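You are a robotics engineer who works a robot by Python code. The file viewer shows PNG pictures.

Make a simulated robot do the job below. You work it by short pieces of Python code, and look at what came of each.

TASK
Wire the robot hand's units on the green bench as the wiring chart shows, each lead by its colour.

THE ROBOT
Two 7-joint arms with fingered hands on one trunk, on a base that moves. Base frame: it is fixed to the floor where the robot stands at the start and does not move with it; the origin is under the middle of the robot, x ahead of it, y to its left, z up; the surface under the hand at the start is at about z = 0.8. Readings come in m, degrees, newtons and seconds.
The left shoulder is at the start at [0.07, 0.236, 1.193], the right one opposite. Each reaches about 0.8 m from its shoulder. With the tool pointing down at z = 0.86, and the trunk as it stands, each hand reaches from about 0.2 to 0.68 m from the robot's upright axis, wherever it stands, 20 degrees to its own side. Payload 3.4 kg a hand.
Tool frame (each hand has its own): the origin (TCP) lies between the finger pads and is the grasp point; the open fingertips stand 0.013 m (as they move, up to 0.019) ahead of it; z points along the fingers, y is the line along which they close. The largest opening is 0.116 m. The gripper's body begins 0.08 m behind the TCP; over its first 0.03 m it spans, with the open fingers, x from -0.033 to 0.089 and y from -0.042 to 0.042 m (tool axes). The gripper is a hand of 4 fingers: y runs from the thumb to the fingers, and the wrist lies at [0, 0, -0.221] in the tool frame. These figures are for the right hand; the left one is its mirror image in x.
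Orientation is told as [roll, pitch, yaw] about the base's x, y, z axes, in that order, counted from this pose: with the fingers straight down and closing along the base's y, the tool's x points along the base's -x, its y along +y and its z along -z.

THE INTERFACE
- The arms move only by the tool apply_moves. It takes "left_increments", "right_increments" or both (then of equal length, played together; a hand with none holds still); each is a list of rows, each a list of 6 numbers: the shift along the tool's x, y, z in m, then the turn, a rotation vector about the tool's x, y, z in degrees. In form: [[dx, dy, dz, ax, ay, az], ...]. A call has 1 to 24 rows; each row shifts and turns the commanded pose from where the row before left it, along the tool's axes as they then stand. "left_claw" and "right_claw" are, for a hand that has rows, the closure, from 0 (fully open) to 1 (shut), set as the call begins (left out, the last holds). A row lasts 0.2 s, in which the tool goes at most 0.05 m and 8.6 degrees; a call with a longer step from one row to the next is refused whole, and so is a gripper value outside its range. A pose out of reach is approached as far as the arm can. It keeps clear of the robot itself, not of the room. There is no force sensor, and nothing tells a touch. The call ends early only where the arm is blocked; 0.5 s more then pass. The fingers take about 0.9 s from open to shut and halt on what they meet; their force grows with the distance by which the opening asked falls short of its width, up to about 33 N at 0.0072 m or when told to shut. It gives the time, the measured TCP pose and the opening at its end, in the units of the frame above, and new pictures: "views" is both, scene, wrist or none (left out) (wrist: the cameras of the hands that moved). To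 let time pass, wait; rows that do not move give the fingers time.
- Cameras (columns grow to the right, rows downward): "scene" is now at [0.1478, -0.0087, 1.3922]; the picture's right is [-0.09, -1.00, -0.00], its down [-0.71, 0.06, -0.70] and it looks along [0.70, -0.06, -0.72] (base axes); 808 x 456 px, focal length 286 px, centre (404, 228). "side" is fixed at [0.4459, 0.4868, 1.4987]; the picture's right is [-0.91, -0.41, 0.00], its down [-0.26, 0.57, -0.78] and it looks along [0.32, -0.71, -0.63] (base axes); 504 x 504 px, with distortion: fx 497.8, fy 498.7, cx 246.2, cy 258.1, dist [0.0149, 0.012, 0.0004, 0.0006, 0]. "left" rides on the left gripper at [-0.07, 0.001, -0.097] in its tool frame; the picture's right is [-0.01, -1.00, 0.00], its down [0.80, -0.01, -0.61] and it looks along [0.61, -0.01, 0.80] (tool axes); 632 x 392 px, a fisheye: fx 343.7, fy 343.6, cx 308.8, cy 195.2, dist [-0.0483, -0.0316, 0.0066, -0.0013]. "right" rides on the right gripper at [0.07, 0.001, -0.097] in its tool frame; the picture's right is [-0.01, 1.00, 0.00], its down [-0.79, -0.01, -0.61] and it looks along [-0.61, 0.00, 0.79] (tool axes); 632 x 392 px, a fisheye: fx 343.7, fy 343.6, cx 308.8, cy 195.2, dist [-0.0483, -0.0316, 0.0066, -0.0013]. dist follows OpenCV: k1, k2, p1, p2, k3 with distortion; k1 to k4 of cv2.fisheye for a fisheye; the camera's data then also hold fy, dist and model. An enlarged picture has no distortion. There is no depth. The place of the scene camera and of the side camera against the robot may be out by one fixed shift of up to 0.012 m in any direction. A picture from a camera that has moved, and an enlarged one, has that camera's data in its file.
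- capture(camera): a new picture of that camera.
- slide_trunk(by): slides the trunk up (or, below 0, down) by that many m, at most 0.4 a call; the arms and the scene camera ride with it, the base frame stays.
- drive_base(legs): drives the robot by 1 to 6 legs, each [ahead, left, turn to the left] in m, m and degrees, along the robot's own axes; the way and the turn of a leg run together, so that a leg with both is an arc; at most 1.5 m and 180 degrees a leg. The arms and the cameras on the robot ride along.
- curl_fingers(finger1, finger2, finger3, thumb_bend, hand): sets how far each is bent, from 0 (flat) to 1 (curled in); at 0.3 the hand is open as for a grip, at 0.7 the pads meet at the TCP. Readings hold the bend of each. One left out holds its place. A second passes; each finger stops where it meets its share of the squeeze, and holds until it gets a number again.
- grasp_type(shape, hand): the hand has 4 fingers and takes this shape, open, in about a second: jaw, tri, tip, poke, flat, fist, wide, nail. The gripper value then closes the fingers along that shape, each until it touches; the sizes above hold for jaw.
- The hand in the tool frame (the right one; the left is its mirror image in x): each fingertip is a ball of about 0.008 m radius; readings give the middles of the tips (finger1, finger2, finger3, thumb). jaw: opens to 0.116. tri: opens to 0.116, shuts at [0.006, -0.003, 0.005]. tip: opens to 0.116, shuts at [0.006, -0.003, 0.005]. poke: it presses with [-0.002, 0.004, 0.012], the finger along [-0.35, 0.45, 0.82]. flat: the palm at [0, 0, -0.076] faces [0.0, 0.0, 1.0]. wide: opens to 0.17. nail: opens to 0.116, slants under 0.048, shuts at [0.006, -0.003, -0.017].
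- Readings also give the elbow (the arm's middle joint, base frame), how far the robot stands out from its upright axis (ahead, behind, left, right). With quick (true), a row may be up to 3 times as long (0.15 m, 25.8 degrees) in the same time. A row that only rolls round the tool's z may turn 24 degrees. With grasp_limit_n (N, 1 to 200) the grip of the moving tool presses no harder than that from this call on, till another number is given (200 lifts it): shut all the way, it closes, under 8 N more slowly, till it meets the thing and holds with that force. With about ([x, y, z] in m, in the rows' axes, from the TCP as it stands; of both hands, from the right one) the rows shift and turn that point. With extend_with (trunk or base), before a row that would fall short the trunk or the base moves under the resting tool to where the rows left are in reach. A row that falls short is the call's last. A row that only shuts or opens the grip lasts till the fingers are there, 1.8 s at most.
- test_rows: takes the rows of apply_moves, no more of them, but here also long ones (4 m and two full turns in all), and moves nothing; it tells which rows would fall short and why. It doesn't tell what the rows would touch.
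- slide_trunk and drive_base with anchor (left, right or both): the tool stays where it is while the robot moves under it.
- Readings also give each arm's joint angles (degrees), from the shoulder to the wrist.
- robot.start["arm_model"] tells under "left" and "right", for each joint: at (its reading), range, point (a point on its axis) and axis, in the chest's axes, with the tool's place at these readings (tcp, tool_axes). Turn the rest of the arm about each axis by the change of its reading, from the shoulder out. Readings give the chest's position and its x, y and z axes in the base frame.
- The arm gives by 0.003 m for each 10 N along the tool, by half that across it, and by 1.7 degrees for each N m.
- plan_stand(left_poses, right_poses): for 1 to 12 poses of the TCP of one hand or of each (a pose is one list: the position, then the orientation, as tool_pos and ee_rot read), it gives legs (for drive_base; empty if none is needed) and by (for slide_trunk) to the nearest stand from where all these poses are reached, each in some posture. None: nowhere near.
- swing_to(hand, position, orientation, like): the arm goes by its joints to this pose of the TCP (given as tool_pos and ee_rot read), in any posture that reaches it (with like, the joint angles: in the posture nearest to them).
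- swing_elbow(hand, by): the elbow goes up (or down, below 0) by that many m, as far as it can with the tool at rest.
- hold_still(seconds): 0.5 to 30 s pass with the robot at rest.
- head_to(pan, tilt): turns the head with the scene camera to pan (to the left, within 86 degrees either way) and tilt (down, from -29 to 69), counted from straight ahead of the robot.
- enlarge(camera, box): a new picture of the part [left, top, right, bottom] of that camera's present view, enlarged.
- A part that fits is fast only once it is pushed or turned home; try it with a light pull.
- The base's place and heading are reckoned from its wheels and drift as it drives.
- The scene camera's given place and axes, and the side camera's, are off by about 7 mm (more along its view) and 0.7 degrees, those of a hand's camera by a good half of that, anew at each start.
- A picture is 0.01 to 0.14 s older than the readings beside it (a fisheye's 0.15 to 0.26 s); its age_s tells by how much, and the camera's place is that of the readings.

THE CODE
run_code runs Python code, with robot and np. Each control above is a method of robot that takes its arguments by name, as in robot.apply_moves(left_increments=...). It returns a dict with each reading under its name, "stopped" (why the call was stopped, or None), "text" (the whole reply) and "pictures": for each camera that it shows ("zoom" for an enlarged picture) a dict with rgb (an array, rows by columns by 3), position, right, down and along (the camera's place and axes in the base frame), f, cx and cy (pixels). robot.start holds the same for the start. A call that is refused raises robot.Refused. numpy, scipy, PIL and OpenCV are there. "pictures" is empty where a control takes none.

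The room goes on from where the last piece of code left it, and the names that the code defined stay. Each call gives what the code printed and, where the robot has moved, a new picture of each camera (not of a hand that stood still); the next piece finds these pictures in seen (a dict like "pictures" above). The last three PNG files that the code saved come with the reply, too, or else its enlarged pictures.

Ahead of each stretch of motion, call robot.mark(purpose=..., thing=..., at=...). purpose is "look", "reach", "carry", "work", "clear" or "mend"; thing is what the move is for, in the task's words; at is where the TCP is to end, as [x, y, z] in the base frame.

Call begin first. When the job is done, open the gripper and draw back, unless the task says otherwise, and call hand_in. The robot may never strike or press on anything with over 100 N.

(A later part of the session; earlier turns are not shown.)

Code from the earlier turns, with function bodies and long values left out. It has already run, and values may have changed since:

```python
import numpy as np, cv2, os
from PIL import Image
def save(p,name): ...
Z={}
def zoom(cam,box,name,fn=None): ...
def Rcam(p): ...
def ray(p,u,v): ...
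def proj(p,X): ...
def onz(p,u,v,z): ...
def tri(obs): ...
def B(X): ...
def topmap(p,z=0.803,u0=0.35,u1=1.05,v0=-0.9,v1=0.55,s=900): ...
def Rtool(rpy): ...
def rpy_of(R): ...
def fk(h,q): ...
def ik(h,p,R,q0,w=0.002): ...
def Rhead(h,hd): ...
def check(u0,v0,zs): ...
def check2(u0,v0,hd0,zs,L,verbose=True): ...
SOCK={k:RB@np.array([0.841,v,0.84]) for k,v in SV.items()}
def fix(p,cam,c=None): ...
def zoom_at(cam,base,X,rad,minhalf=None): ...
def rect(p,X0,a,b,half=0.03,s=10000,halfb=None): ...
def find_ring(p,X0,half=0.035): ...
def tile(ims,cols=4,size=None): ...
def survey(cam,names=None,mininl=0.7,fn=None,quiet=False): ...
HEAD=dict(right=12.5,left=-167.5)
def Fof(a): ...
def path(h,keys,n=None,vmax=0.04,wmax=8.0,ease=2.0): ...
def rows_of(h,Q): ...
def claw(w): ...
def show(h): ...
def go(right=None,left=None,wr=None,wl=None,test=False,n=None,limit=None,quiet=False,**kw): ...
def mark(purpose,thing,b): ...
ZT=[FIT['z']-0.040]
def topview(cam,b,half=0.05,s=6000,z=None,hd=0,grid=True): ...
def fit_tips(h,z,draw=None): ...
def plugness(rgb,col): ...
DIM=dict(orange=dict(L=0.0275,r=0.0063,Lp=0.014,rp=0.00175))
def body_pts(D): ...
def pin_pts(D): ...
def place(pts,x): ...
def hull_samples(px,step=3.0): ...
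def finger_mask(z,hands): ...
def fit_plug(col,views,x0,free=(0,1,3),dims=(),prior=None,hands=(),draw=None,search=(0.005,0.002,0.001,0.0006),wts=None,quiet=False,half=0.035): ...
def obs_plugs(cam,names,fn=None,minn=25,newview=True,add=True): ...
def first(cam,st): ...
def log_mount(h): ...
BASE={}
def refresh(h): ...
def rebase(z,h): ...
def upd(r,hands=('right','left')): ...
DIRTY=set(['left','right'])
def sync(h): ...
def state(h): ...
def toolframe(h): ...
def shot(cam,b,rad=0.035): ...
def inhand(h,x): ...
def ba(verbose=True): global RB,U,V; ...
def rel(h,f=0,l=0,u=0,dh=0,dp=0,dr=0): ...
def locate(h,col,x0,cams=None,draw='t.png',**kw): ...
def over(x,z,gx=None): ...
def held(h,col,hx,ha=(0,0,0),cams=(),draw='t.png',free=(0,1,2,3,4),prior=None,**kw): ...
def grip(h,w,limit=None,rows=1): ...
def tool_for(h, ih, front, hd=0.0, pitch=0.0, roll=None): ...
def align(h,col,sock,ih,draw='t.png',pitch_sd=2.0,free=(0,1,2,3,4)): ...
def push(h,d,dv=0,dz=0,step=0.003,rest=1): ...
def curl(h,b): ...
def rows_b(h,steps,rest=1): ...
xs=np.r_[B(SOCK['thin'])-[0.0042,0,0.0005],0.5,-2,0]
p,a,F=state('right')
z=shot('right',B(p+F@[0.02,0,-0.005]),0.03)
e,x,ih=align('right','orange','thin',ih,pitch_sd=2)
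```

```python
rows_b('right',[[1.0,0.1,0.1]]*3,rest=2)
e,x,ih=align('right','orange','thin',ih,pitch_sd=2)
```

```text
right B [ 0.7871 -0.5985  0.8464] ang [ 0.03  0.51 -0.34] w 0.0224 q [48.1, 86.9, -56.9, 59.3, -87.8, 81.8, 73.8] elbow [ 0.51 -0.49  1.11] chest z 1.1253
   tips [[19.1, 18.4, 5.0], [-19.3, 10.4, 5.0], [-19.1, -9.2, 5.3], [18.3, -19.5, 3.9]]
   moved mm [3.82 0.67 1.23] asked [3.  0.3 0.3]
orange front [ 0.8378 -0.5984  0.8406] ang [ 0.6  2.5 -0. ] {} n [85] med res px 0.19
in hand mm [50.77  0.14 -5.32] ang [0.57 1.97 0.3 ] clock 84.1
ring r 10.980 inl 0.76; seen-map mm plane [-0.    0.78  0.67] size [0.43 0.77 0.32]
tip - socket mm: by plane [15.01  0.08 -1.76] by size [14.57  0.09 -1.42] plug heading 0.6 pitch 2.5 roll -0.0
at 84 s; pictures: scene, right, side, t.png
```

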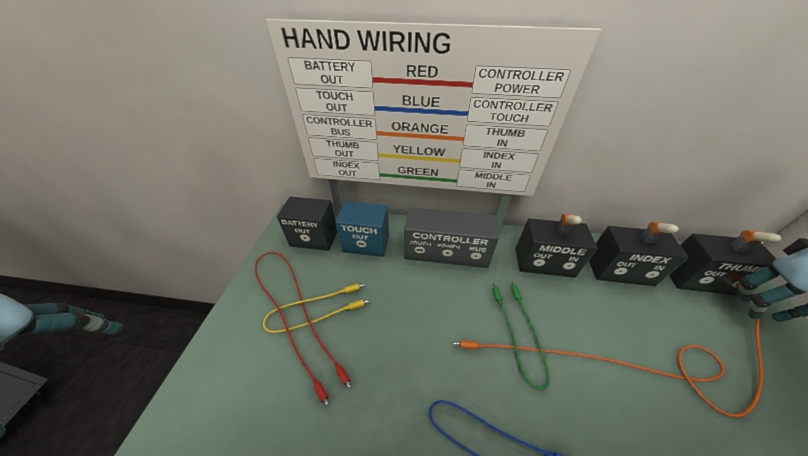

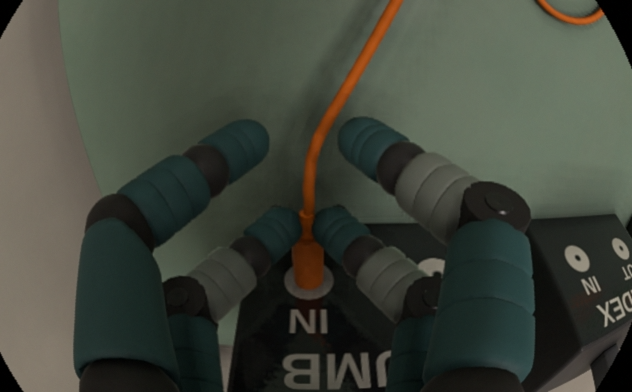

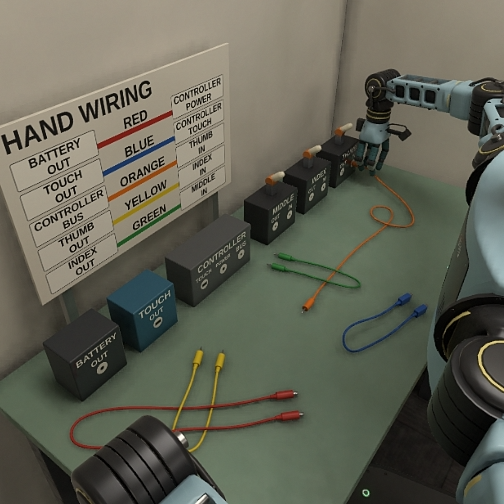

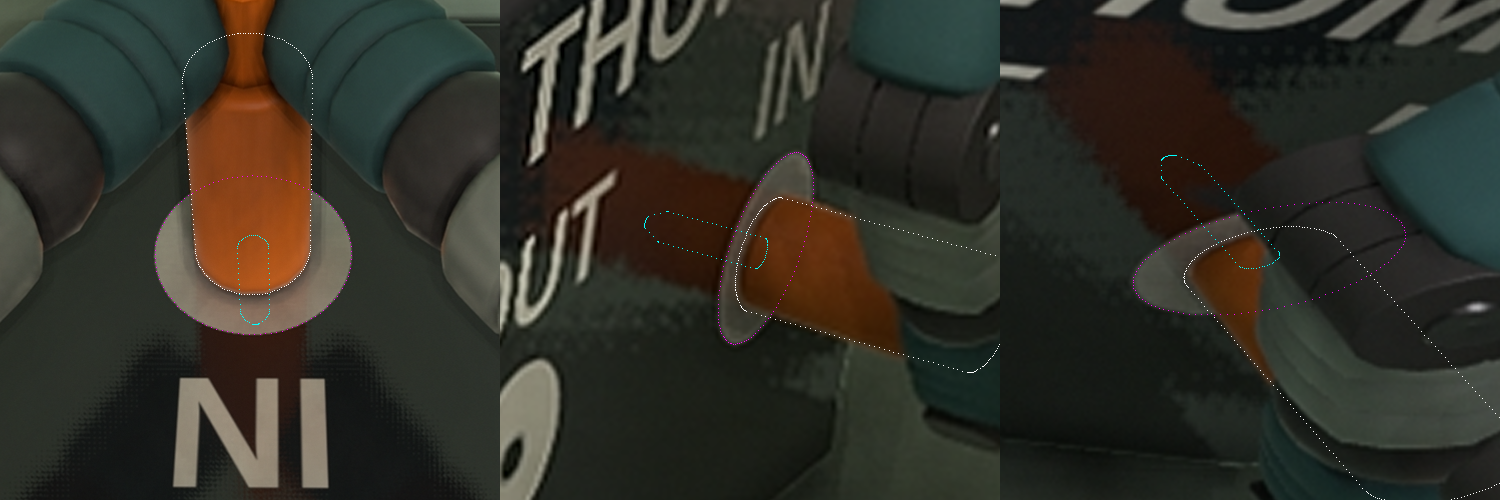

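```python
rows_b('right',[[1.0,0,0]]*2+[[0,0,0]]+[[-2.2,0,0]]*5,rest=1)
ih=(ih[0]+[0.004,0,0],np.array([0.3,0,0.3])); e,x,ih=align('right','orange','thin',ih,pitch_sd=2,draw='t2.png')
curl('right',0.625)
e,x,ih=align('right','orange','thin',ih,pitch_sd=4)
```

```text
right B [ 0.7814 -0.598   0.8451] ang [ 0.06  0.24 -0.36] w 0.0224 q [46.7, 89.3, -57.7, 62.0, -85.5, 80.1, 74.4] elbow [ 0.5  -0.49  1.12] chest z 1.1255
   tips [[19.1, 18.4, 5.0], [-19.1, 9.4, 5.1], [-19.8, -10.0, 5.5], [18.3, -19.5, 3.9]]
   moved mm [-5.68  0.54 -1.29] asked [-9.  0.  0.]
orange front [ 0.8375 -0.5987  0.84  ] ang [-0.3  1.7 -0.1] {} n [101] med res px 0.02
in hand mm [56.12 -0.73 -4.85] ang [-0.35  1.45  0.3 ] clock 86.4
ring r 11.044 inl 0.76; seen-map mm plane [-0.    0.38 -0.37] size [-0.27  0.39 -0.16]
tip - socket mm: by plane [14.73 -0.03 -1.12] by size [15.   -0.04 -1.33] plug heading -0.3 pitch 1.7 roll -0.1
right B [ 0.7811 -0.5983  0.8447] ang [ 0.01  0.32 -0.36] w 0.0224 q [46.7, 89.3, -57.7, 62.0, -85.5, 80.1, 74.4] elbow [ 0.5  -0.49  1.12] chest z 1.1254
   tips [[19.1, 18.4, 5.0], [-18.8, 20.0, 5.0], [-18.3, -19.5, 3.6], [18.3, -19.5, 3.9]]
orange front [ 0.8371 -0.5986  0.8408] ang [ 0.2 -1.7 -0.1] {} n [145] med res px 0.25
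in hand mm [56.11 -0.27 -3.59] ang [ 0.18 -1.99  0.3 ] clock 87.3
ring r 11.004 inl 0.76; seen-map mm plane [ 0.    0.44 -0.09] size [ 0.18  0.44 -0.23]
tip - socket mm: by plane [14.35  0.09  0.21] by size [14.17  0.1   0.34] plug heading 0.2 pitch -1.7 roll -0.1
at 87 s; pictures: scene, right, side, t2.png, t.png
```

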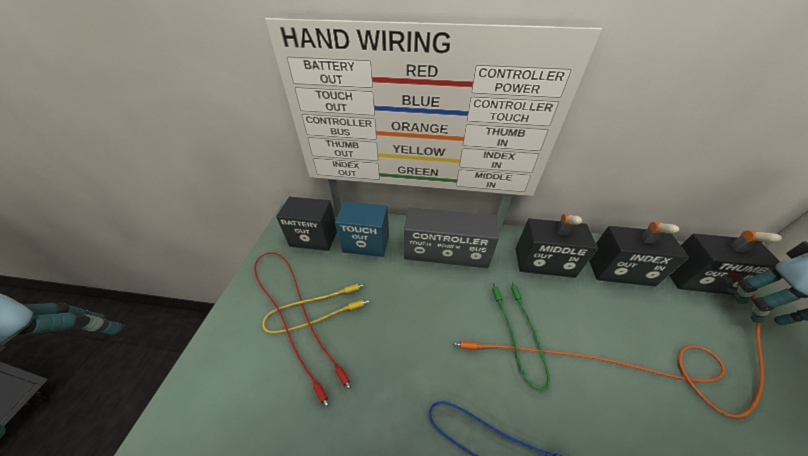

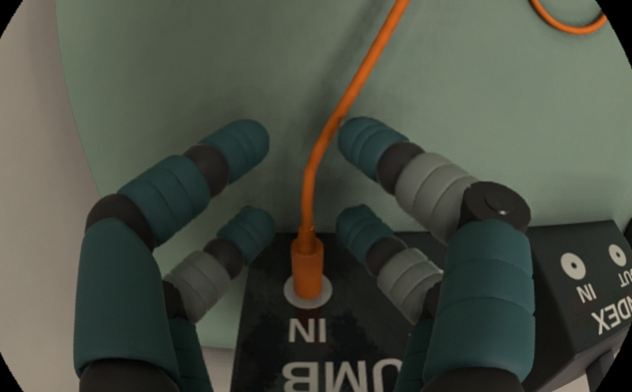

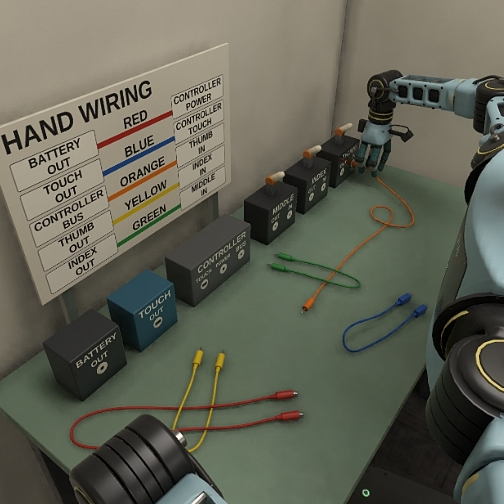

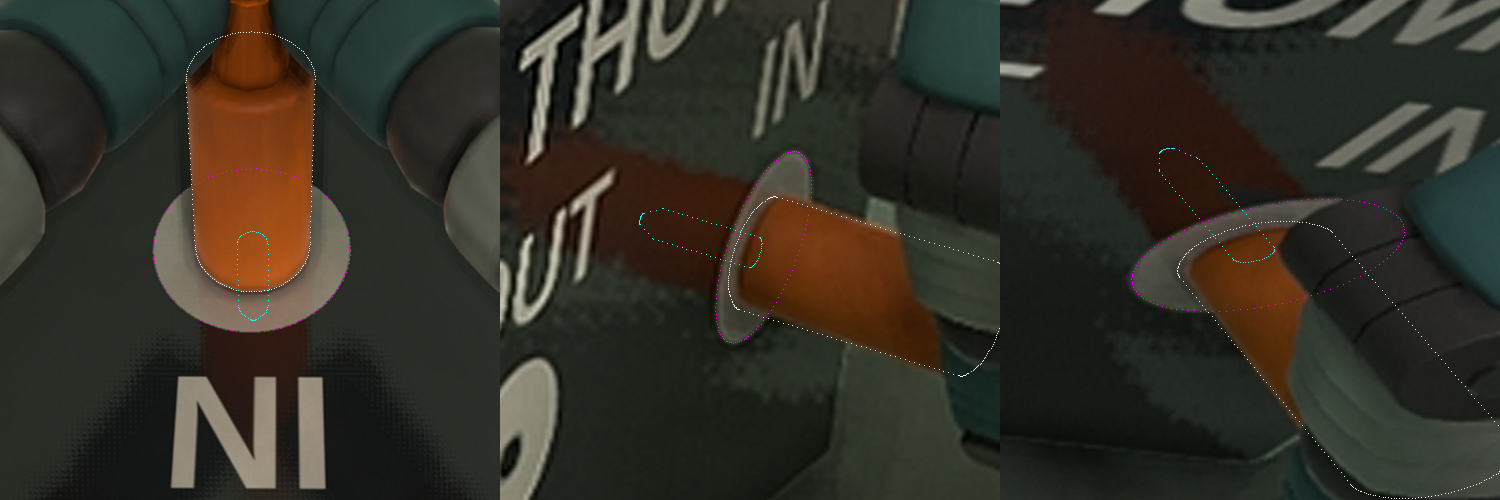

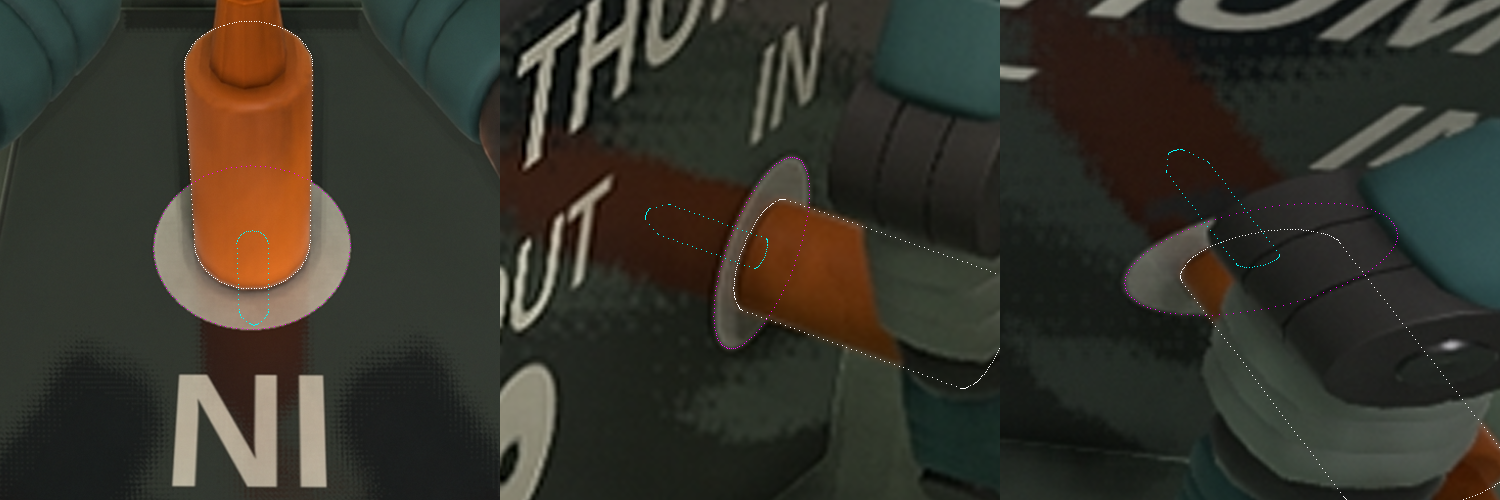

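```python
GX=0.039
g2=locate('right','green',[0.794,-0.171,8],cams=['side','scene'],draw='t2.png')
g1=locate('right','green',[0.785,-0.132,12],cams=['side','scene'],draw=None)
ZG=lambda col:ZT[0]+DIM[col].get('r',DIM[col].get('h'))+0.0073
t=over(g2,ZG('green')+0.001); print(t)
p,a,F=state('right'); b=B(p)
keys=[[b[0]-0.004,b[1],b[2]+0.035,0],[0.75,-0.50,0.905,2],[0.752,-0.24,0.89,t[3]],[t[0],t[1],0.85,t[3]],t]
go(right=keys,test=True)
```

```text
green front [ 0.7921 -0.1712  0.808 ] ang [12.1  0.   0. ] {} n [67, 76] med res px 0.28
green front [ 0.7837 -0.1321  0.808 ] ang [12.2  0.   0. ] {} n [69, 76] med res px 0.25
[np.float64(0.7539815833526998), np.float64(-0.17936099968156963), 0.8162673136824419, np.float64(12.116189645104692)]
15 rows: every row is in reach
right fingertips at the last pose, as now bent (base frame): [[0.678, -0.32, 0.812], [0.716, -0.319, 0.813], [0.715, -0.358, 0.813], [0.678, -0.357, 0.813]]
at 87 s; pictures: scene, side, t2.png
```

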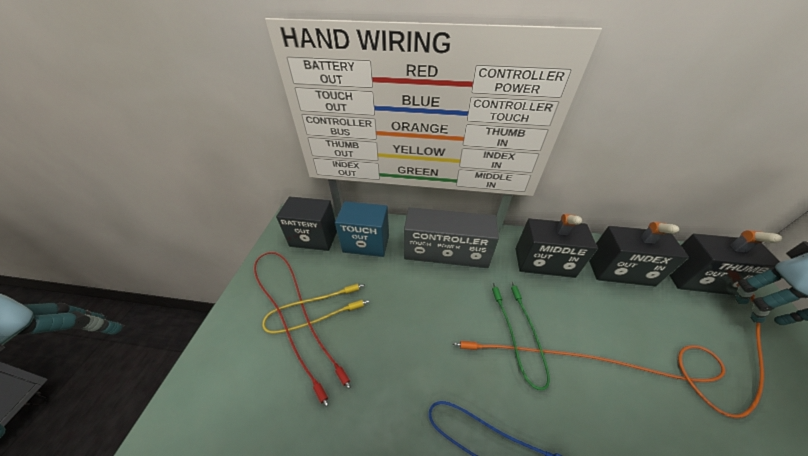

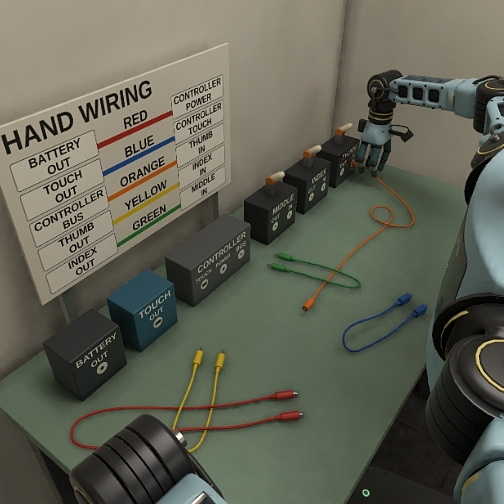

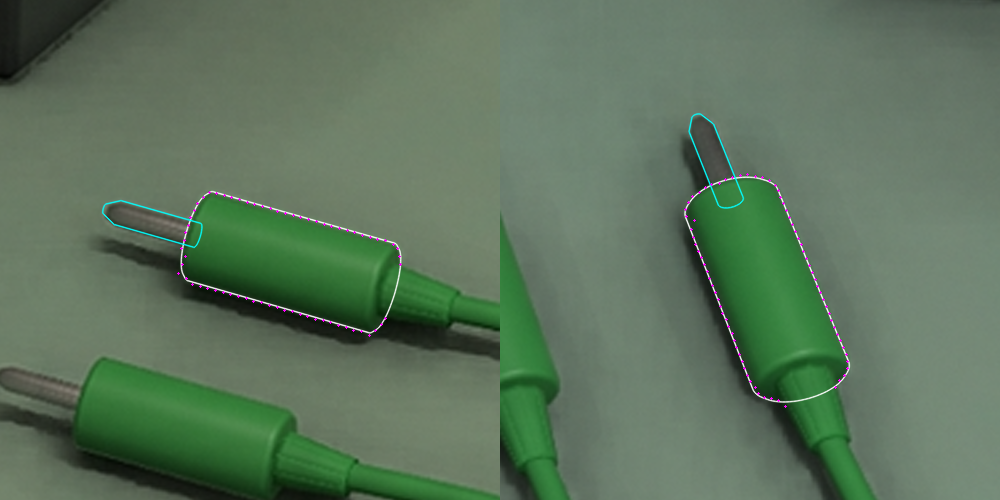

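```python
keys[0]=[b[0]-0.012,b[1],b[2]+0.035,0]
mark('reach','green lead',t)
go(right=keys,ease=3)
def settle(h,col,x,tol=0.0009,gx=None):
    x=locate(h,col,[x[0],x[1],x[3]],free=(0,1,2,3)); ih=inhand(h,x); print('in hand',(ih[0]*1000).round(2),ih[1].round(2))
    return x,ih
x,ih=settle('right','green',g2)
```

```text
right B [ 0.7542 -0.1788  0.8182] ang [12.08 -0.3   0.14] w 0.0224 q [49.2, 63.3, -58.9, 116.8, -108.3, 91.7, 138.5] elbow [ 0.58 -0.43  1.04] chest z 1.1218
   tips [[19.1, 18.4, 5.0], [-18.8, 20.0, 5.0], [-18.3, -19.5, 3.6], [18.3, -19.5, 3.9]]
green front [ 0.7925 -0.1708  0.8063] ang [12.6  0.   0. ] {} n [140] med res px 0.23
in hand [ 39.14  -0.25 -12.1 ] [ 0.47  0.3  -0.14]
at 92 s; pictures: scene, right, side, t.png
```

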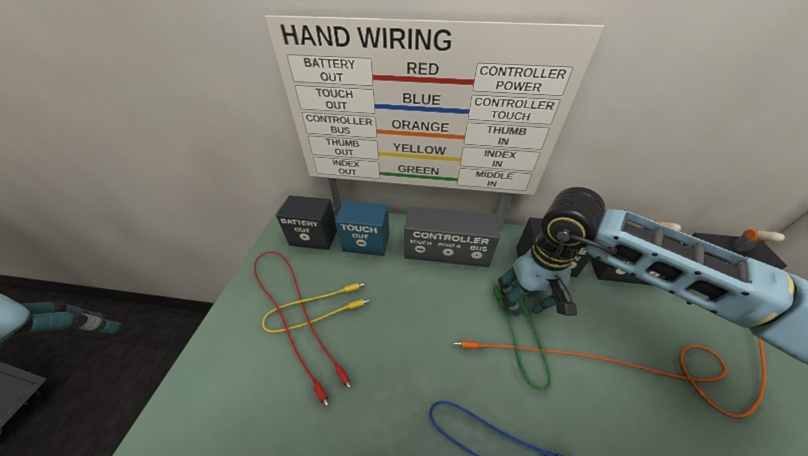

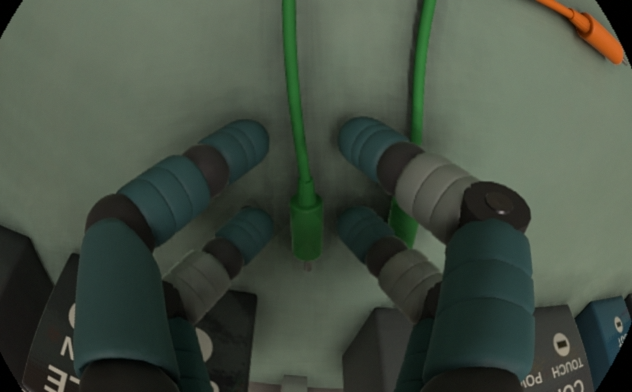

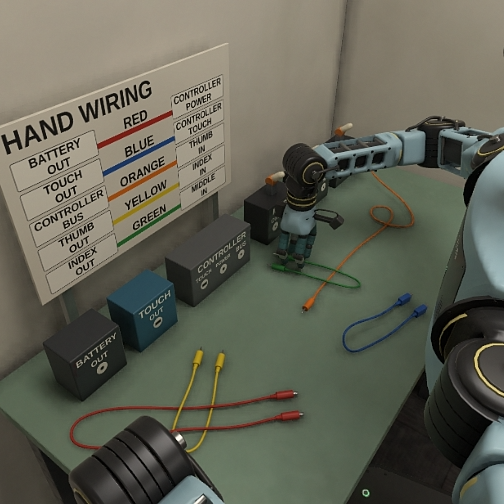

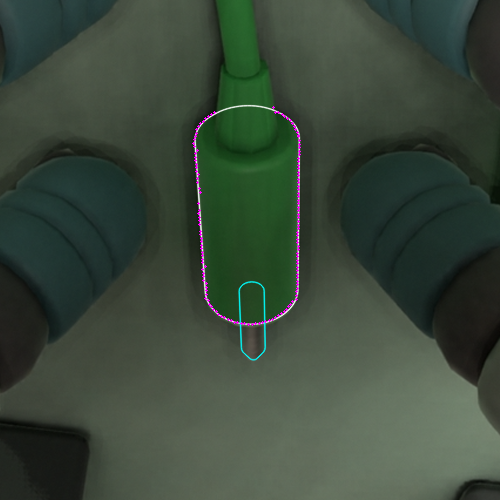

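```python
def go(right=None,left=None,wr=None,wl=None,test=False,n=None,limit=None,quiet=False,rest=1,**kw):
    ks={h:k for h,k in (('right',right),('left',left)) if k is not None}
    Q={h:path(h,k,n,**kw) for h,k in ks.items()}; m=max(len(q) for q in Q.values())-1
    Q={h:path(h,k,m,**kw) for h,k in ks.items()}
    if test:
        st=int(np.ceil(m/24)); a={}
        for h in Q:
            q=Q[h]; idx=list(range(0,m,st))+[m]; a[h+'_increments']=rows_of(h,q[idx])
        print(m,'rows:',robot.test_rows(**a)['text']); return
    Q={h:np.vstack([q]+[q[-1:]]*rest) for h,q in Q.items()}; m+=rest; R={h:rows_of(h,Q[h]) for h in Q}
    nc=int(np.ceil(m/24)); cuts=np.linspace(0,m,nc+1).round().astype(int)
    for i,j in zip(cuts[:-1],cuts[1:]):
        a={h+'_increments':R[h][i:j] for h in R}
        if wr is not None and i==0: a['right_claw']=claw(wr)
        if wl is not None and i==0: a['left_claw']=claw(wl)
        if limit is not None: a['grasp_limit_n']=limit
        r=upd(robot.apply_moves(**a))
        for h in R: HEAD[h]=Q[h][j][3]
        if r.get('stopped'): print(r['text']); break
    if not quiet:
        for h in R: show(h)
    return r
rows_b('right',[[0,0,-1.4]]*2,rest=1)
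x,ih=settle('right','green',x)
```

```text
right B [ 0.7532 -0.1798  0.8157] ang [12.07 -0.27  0.13] w 0.0224 q [48.9, 63.5, -59.0, 116.7, -108.5, 91.2, 138.4] elbow [ 0.58 -0.43  1.04] chest z 1.1218
   tips [[19.1, 18.4, 5.0], [-18.8, 20.0, 5.0], [-18.3, -19.5, 3.6], [18.3, -19.5, 3.9]]
   moved mm [-0.94 -0.99 -2.52] asked [ 0.   0.  -2.8]
green front [ 0.7917 -0.1707  0.8065] ang [12.5  0.   0. ] {} n [130] med res px 0.23
in hand [39.52  0.8  -9.39] [ 0.44  0.27 -0.13]
at 93 s; pictures: scene, side, t.png
```

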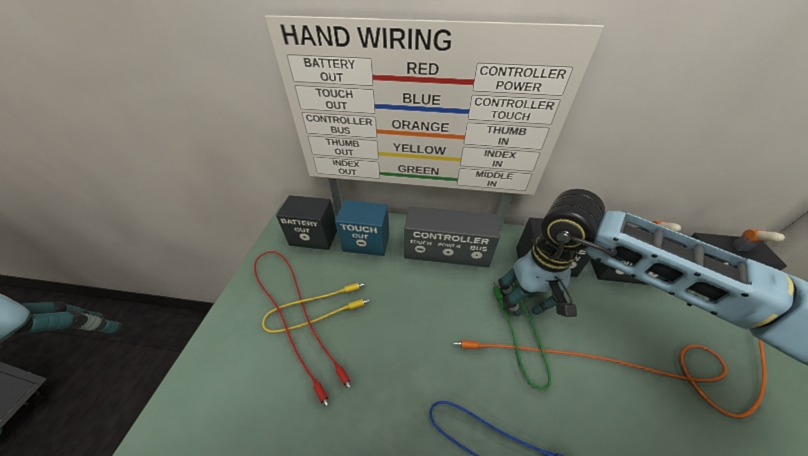

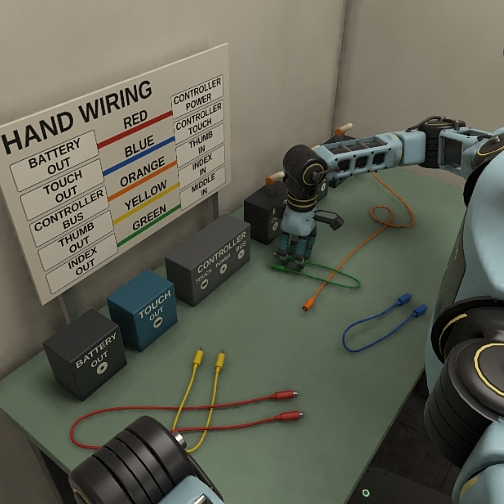

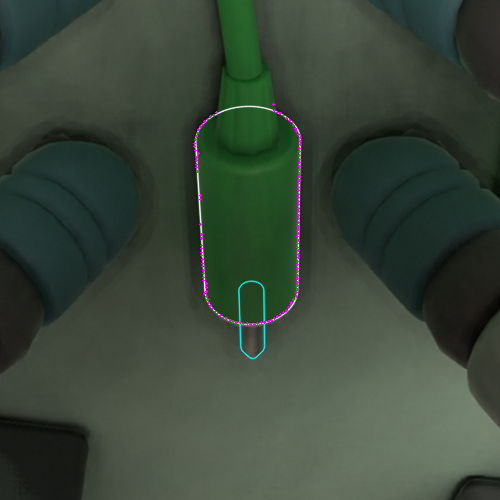

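```python
xg=np.r_[x[:2],ZT[0]+0.0065,x[3:]]
zr=shot('right',B(place(np.array([[-0.01,0,0]]),xg)[0]),0.04); fit_plug('green',[zr],xg,free=(0,1,3),dims=('r','L'),hands=['right'])
rows_b('right',[[0,0.5,-0.8]],rest=0)
curl('right',0.70)
x,ih,zs=held('right','green',[0.039,0,-0.009],free=(0,1,2,3),draw='t2.png')
```

```text
green front [ 0.79   -0.1711  0.808 ] ang [12.5  0.   0. ] {'r': np.float64(6.38), 'L': np.float64(27.53)} n [132] med res px 0.25
right B [ 0.753  -0.1793  0.8156] ang [12.07 -0.27  0.13] w 0.0224 q [48.9, 63.4, -59.0, 116.7, -108.6, 91.3, 138.5] elbow [ 0.58 -0.43  1.04] chest z 1.1218
   tips [[19.1, 18.4, 5.0], [-18.8, 20.0, 5.0], [-18.3, -19.5, 3.6], [18.3, -19.5, 3.9]]
   moved mm [-0.25  0.45 -0.1 ] asked [ 0.   0.5 -0.8]
right B [ 0.7522 -0.1793  0.8163] ang [12.08 -0.42  0.09] w 0.0224 q [48.9, 63.4, -59.0, 116.8, -108.7, 91.3, 138.6] elbow [ 0.58 -0.43  1.04] chest z 1.1219
   tips [[19.1, 18.4, 5.0], [-19.2, 10.1, 6.0], [-19.1, -12.6, 7.3], [18.3, -19.5, 3.9]]
green front [ 0.7917 -0.1717  0.8067] ang [12.9 -0.4  0.1] {} n [77] med res px 0.30
in hand mm [40.14 -0.8  -9.89] ang [0.78 0.   0.01] clock 94.1
at 94 s; pictures: scene, side, t2.png
```

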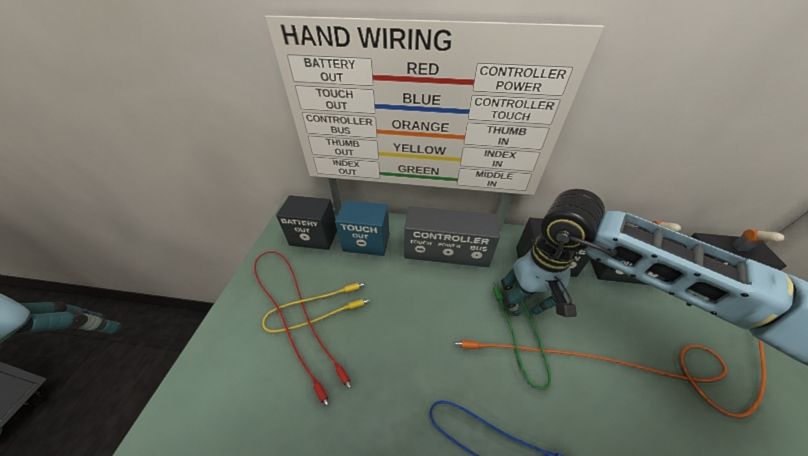

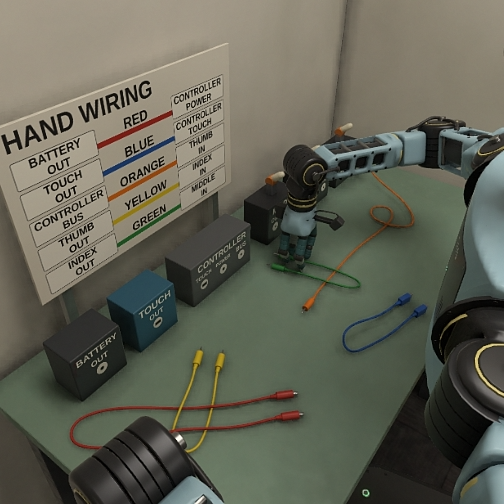

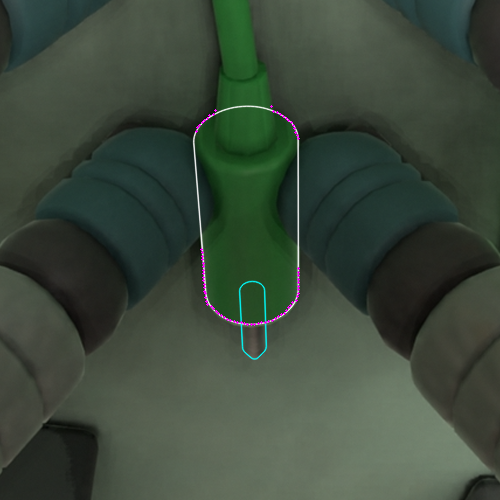

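```python
def prekey(h,col,sock,ih,gap=0.008,dz=0.0007):
    ih2=(ih[0]-[0,0,dz],np.array([ih[1][0],0,0])); return tool_for(h,ih2,B(SOCK[sock])-[DIM[col]['Lp']+gap,0,0])
k=prekey('right','green','idxout',ih); p,a,F=state('right'); b=B(p)
mark('carry','green lead',k)
go(right=[[b[0],b[1],b[2]+0.02,a[0]],[0.752,-0.25,0.856,4],[0.757,-0.36,k[2],k[3]],k],vmax=0.022,ease=3)
e,x,ih=align('right','green','idxout',(ih[0]-[0,0,0.0007],ih[1]),pitch_sd=4)
```

```text
right B [ 0.7767 -0.3783  0.85  ] ang [-0.73  0.49 -0.17] w 0.0224 q [44.0, 90.2, -52.8, 105.0, -92.1, 81.9, 118.0] elbow [ 0.5  -0.49  1.12] chest z 1.1216
   tips [[19.1, 18.4, 5.0], [-19.1, 9.0, 5.9], [-18.7, -4.6, 4.0], [18.3, -19.5, 3.9]]
green front [ 0.8167 -0.3797  0.8391] ang [ 0.1  0.5 -0.2] {} n [0] med res px 0.00
in hand mm [ 40.14  -0.8  -10.59] ang [0.78 0.   0.01] clock 97.4
ring r 10.902 inl 1.00; seen-map mm plane [ 0.   -1.78  2.02] size [ 1.41 -1.84  0.96]
tip - socket mm: by plane [-6.04  1.35 -4.17] by size [-7.46  1.42 -3.11] plug heading 0.1 pitch 0.5 roll -0.2
at 97 s; pictures: scene, right, side, t.png
```

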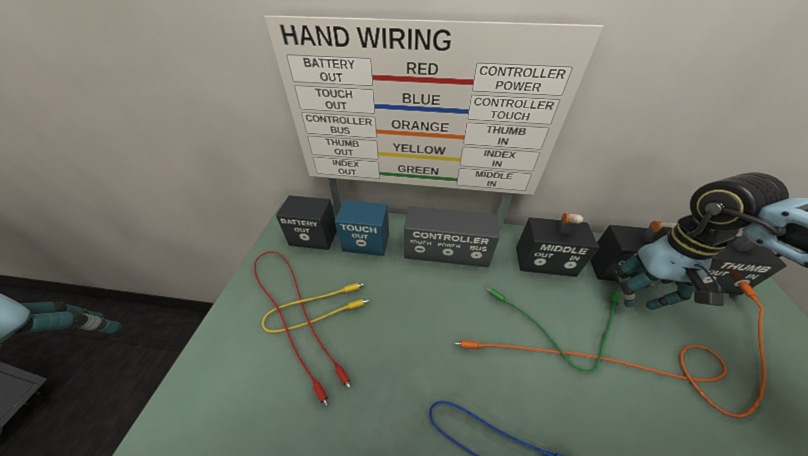

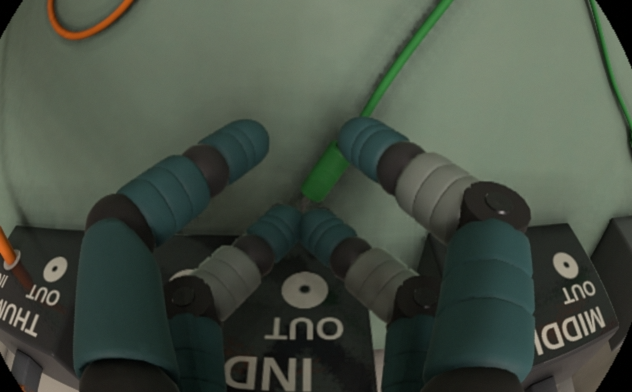

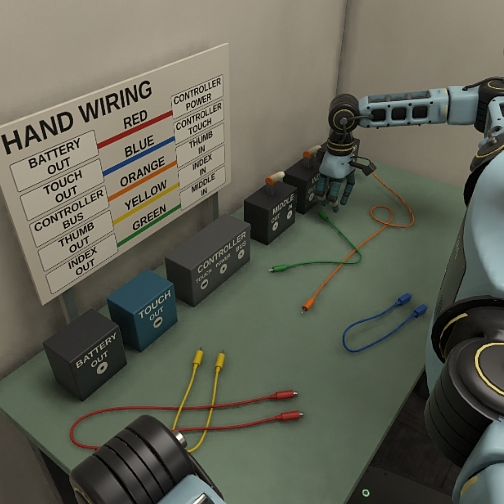

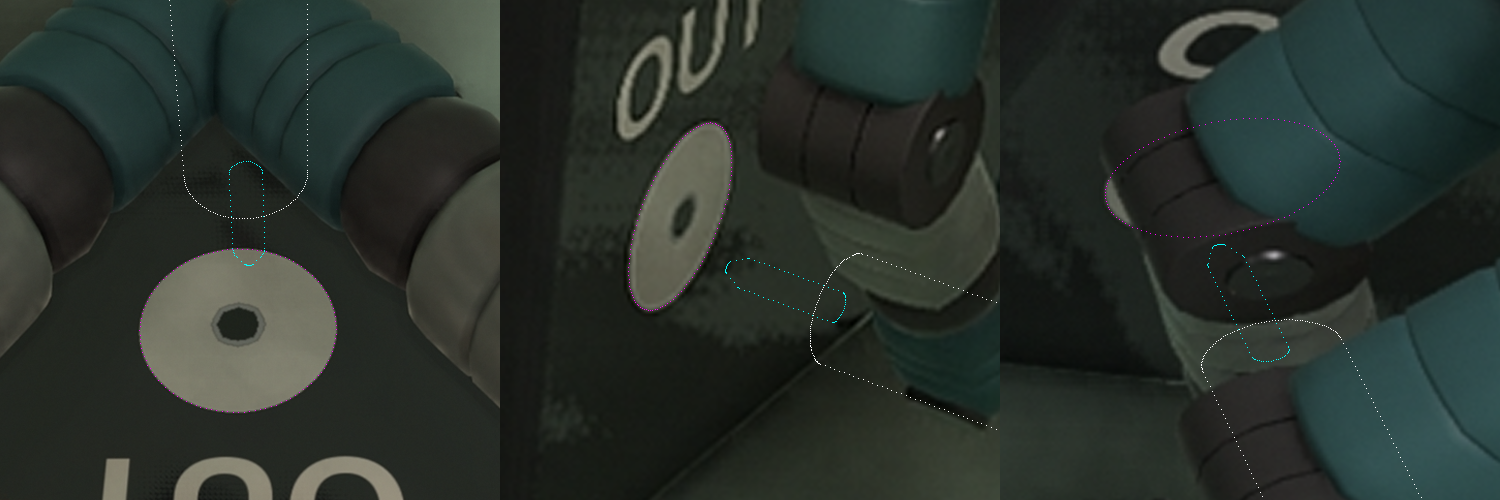

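```python
print(survey('right',['idxout','idxin','midout','midin','thout'],quiet=True))
zz=fix(rebase(BASE['right'],'right'),'right'); f0=B(onz(zz,313,194,ZT[0]+0.0065)); f1=B(onz(zz,338,152,ZT[0]+0.0065)); print(f0,f1,np.degrees(np.arctan2(*(f0-f1)[[1,0]])))
x=locate('right','green',[f0[0],f0[1],np.degrees(np.arctan2(*(f0-f1)[[1,0]]))],cams=['right','side','scene'])
print(over(x,0.82))
```

```text
['idxout', 'midout', 'thout']
[ 0.8068 -0.3769  0.808 ] [ 0.7835 -0.3653  0.808 ] -26.353104147123897
green front [ 0.8063 -0.3773  0.808 ] ang [-30.7   0.    0. ] {} n [143, 55, 55] med res px 0.72
[np.float64(0.7728188852690845), np.float64(-0.3573962833012162), 0.82, np.float64(-30.7091790315883)]
at 97 s; pictures: t.png
```

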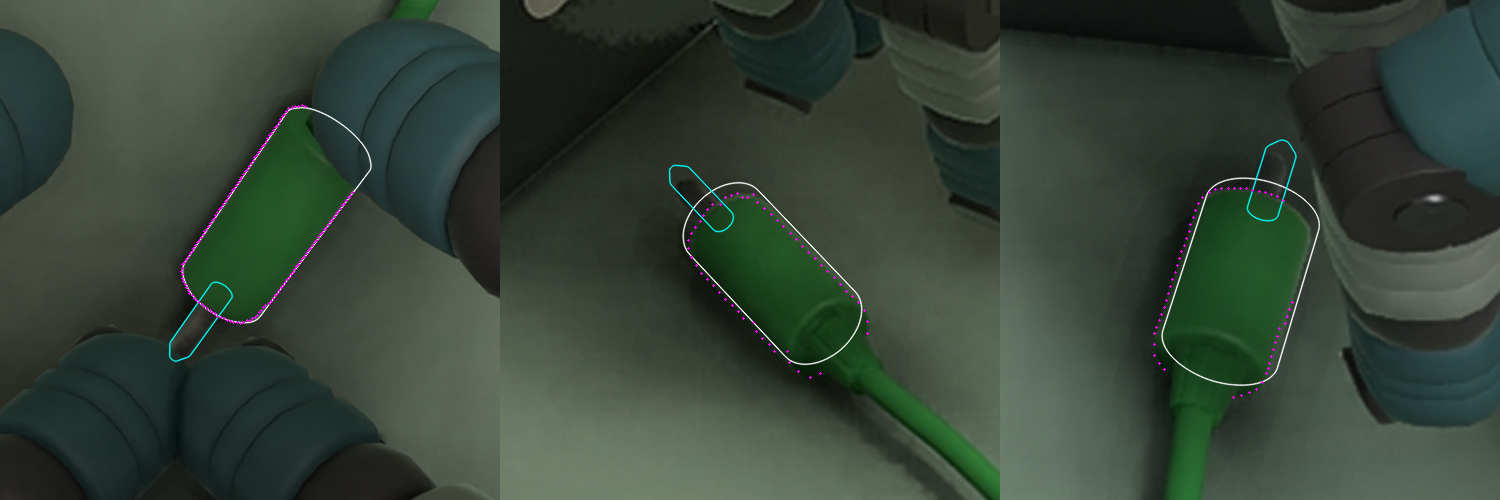

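```python
x[0]-=0.0008
t=over(x,0.8135)
mark('mend','green lead',t)
go(right=[[t[0]-0.002,t[1],0.838,t[3]],t],wr=0.021,vmax=0.012,ease=2,rest=2)
x,ih=settle('right','green',x)
```

```text
right B [ 0.7716 -0.3566  0.8139] ang [-30.68   0.08   0.13] w 0.0228 q [40.5, 87.7, -54.6, 106.8, -95.7, 76.9, 152.1] elbow [ 0.51 -0.49  1.11] chest z 1.1217
   tips [[19.3, 18.6, 3.8], [-18.3, 17.6, 4.8], [-19.0, -18.6, 4.3], [18.3, -19.5, 3.9]]
green front [ 0.8041 -0.3745  0.807 ] ang [-30.6   0.    0. ] {} n [141] med res px 0.23
in hand [37.04  1.23 -6.92] [ 0.08 -0.08 -0.13]
at 100 s; pictures: scene, right, side, t.png
```

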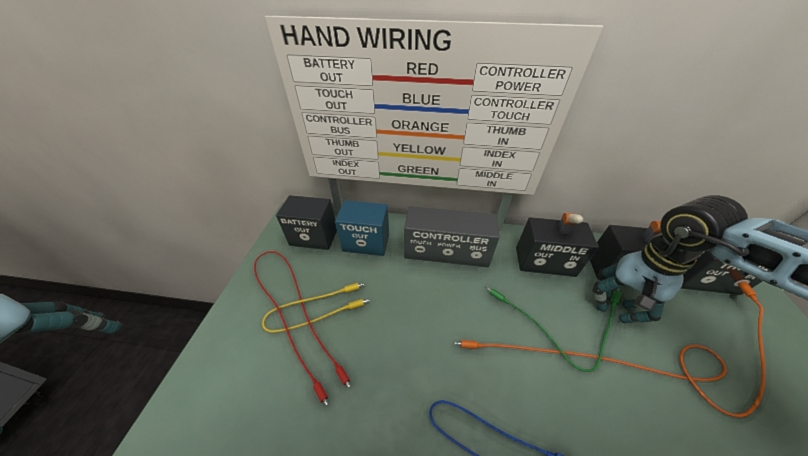

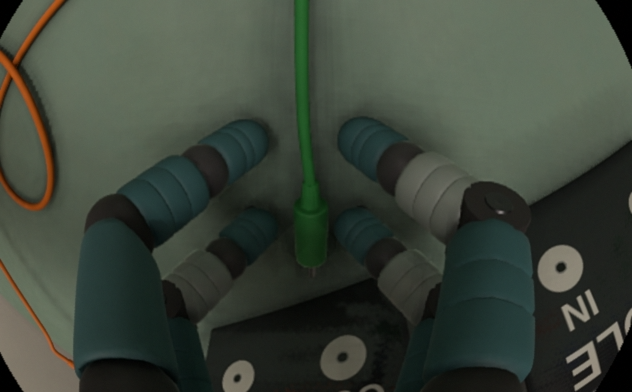

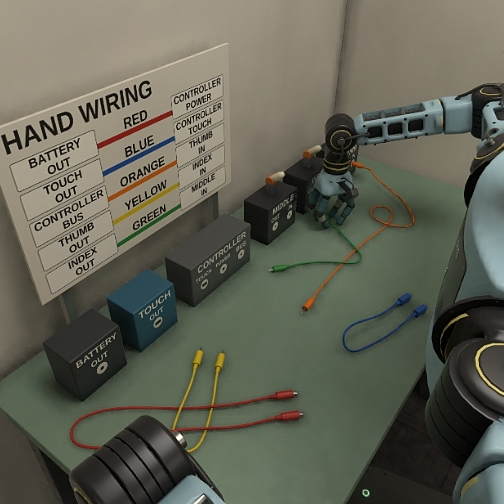

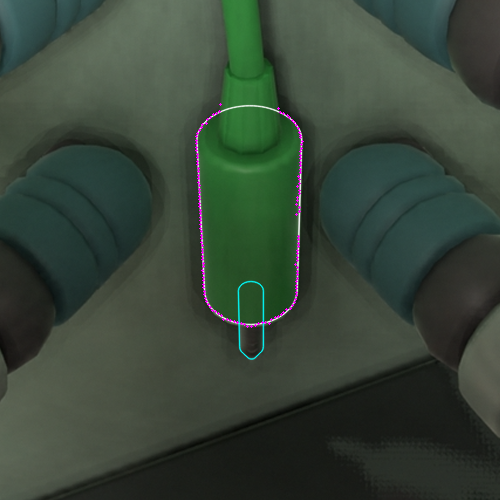

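```python
def curl4(h,f,r_):
    r=upd(robot.curl_fingers(finger2=f,finger3=f,finger1=r_,thumb_bend=r_,hand=h)); show(h); return r
go(right=[rel('right',0,0.0015,-0.0015)],vmax=0.004,rest=0,quiet=True)
curl4('right',0.70,0.71)
x,ih,zs=held('right','green',[0.037,0,-0.008],free=(0,1,2,3),draw=None); A=[zs[0]]
p,a,F=state('right'); b=B(p)
k=prekey('right','green','idxout',ih); mark('carry','green lead',k)
go(right=[[b[0],b[1],b[2]+0.015,a[0]],[0.768,-0.372,k[2],-6],k],vmax=0.010,wmax=5,rest=2)
e,x,ih=align('right','green','idxout',(ih[0]-[0,0,0.0007],ih[1]),pitch_sd=4)
p,a,F=state('right'); A.append(shot('right',B(p+F@[0.029,0,-0.008]),0.04))
Image.fromarray(tile([np.asarray(z['rgb']).astype(np.uint8) for z in A],3,(600,600))).save('t2.png')
```

```text
right B [ 0.7734 -0.3541  0.8166] ang [-30.7   -0.53   0.47] w 0.0023 q [40.6, 87.7, -54.4, 107.1, -96.1, 76.7, 152.5] elbow [ 0.5  -0.49  1.11] chest z 1.122
   tips [[18.9, 9.3, 5.0], [-18.7, 10.8, 6.6], [-19.7, -11.8, 6.7], [18.8, -7.4, 5.0]]
green front [ 0.8045 -0.3748  0.8068] ang [-34.1  -0.5   0.5] {} n [76] med res px 0.42
in hand mm [ 37.22  -2.04 -10.14] ang [-3.35 -0.03 -0.03] clock 101.5
right B [ 0.7773 -0.3805  0.8477] ang [ 3.3   0.61 -0.06] w 0.0023 q [42.0, 90.2, -51.3, 104.5, -91.9, 81.5, 113.5] elbow [ 0.5  -0.49  1.12] chest z 1.1211
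   tips [[18.9, 9.3, 5.0], [-19.0, 11.4, 7.3], [-19.0, -10.7, 7.1], [18.8, -7.4, 5.0]]
green front [ 0.8136 -0.3793  0.8363] ang [ 0.9  4.3 -0.1] {} n [76] med res px 0.27
in hand mm [ 36.41  -0.86 -11.08] ang [-2.42  3.71 -0.04] clock 104.2
ring r 11.018 inl 1.00; seen-map mm plane [-0.    0.18  0.32] size [0.02 0.18 0.3 ]
tip - socket mm: by plane [-9.23 -0.04 -6.21] by size [-9.25 -0.04 -6.19] plug heading 0.9 pitch 4.3 roll -0.1
at 108 s; pictures: scene, right, side, t.png, t2.png
```

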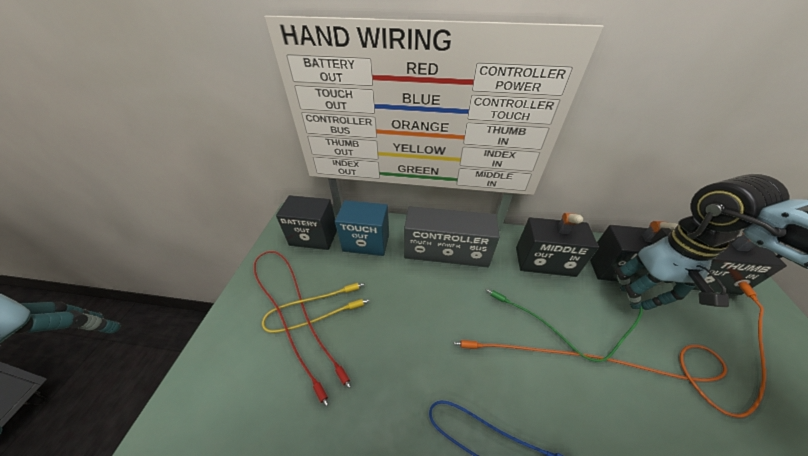

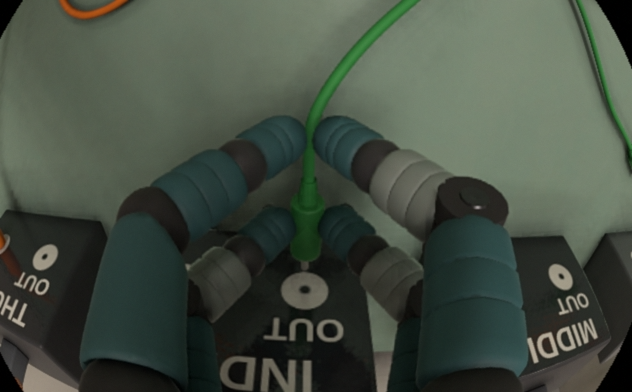

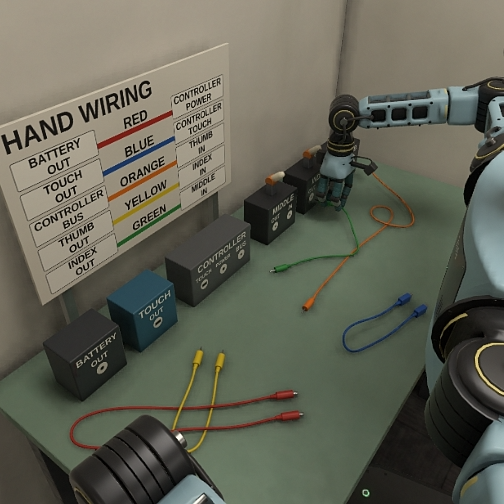

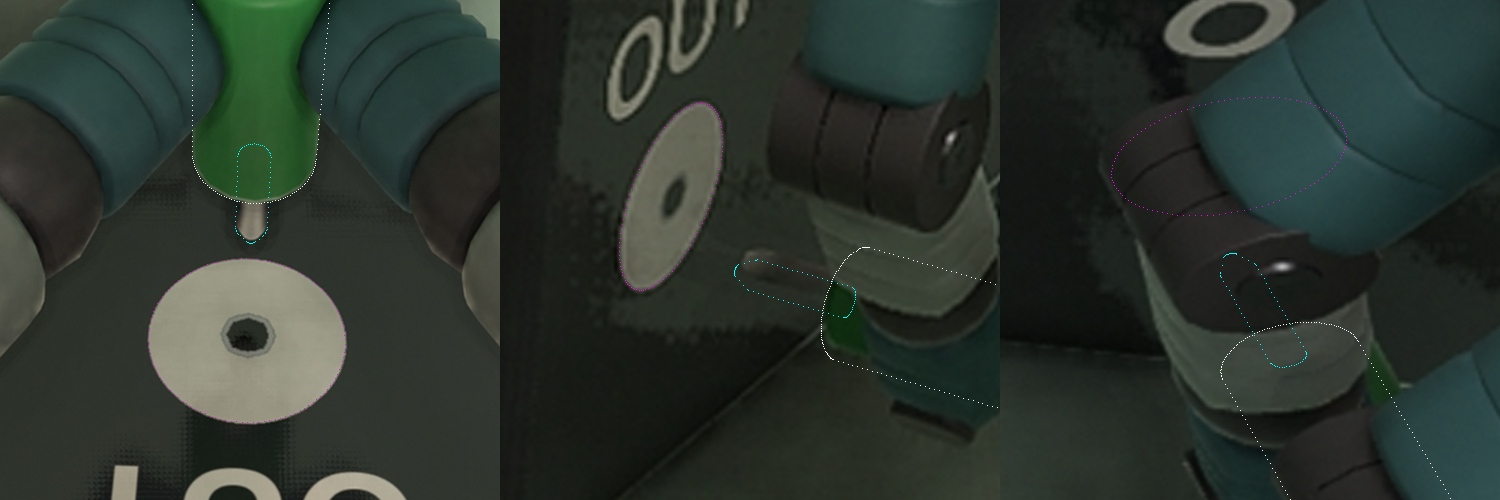

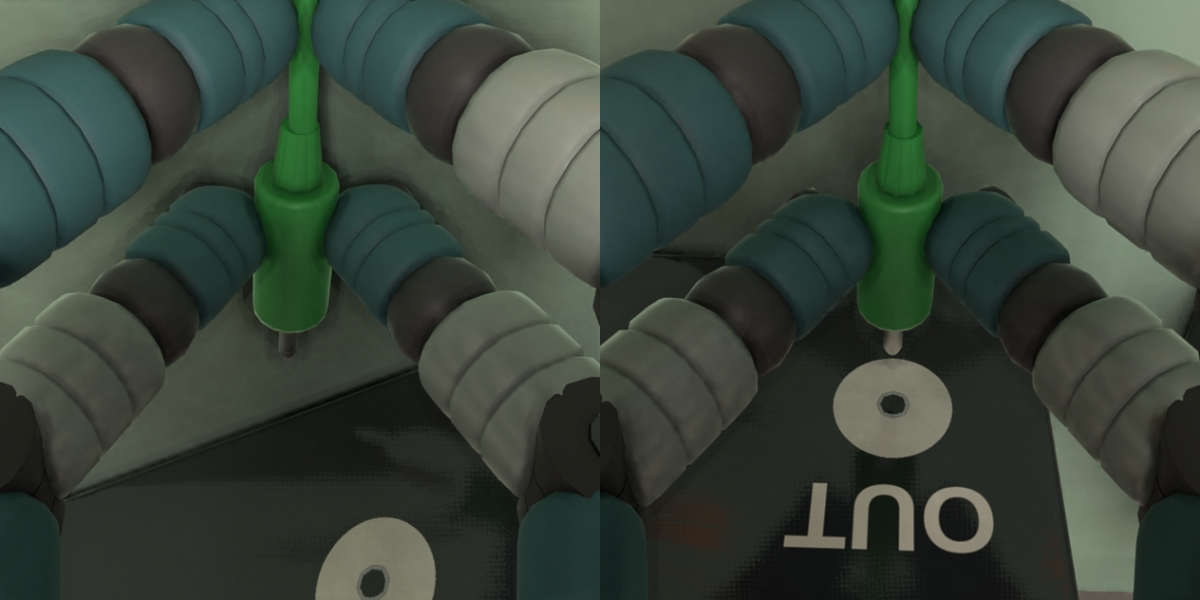

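```python
DIM['green']['r']=0.00642; DIM['green']['L']=0.0279
DIRTY.add('right')
e,x,ih=align('right','green','idxout',ih,pitch_sd=4)
```

```text
green front [ 0.8125 -0.3796  0.8386] ang [ 0.5  4.8 -0.1] {} n [77] med res px 0.23
in hand mm [35.28 -1.2  -8.8 ] ang [-2.78  4.19 -0.04] clock 104.2
ring r 11.020 inl 1.00; seen-map mm plane [-0.    0.25  0.38] size [0.   0.25 0.38]
tip - socket mm: by plane [-10.34  -0.55  -4.09] by size [-10.34  -0.55  -4.09] plug heading 0.5 pitch 4.8 roll -0.1
at 108 s; pictures: t.png
```

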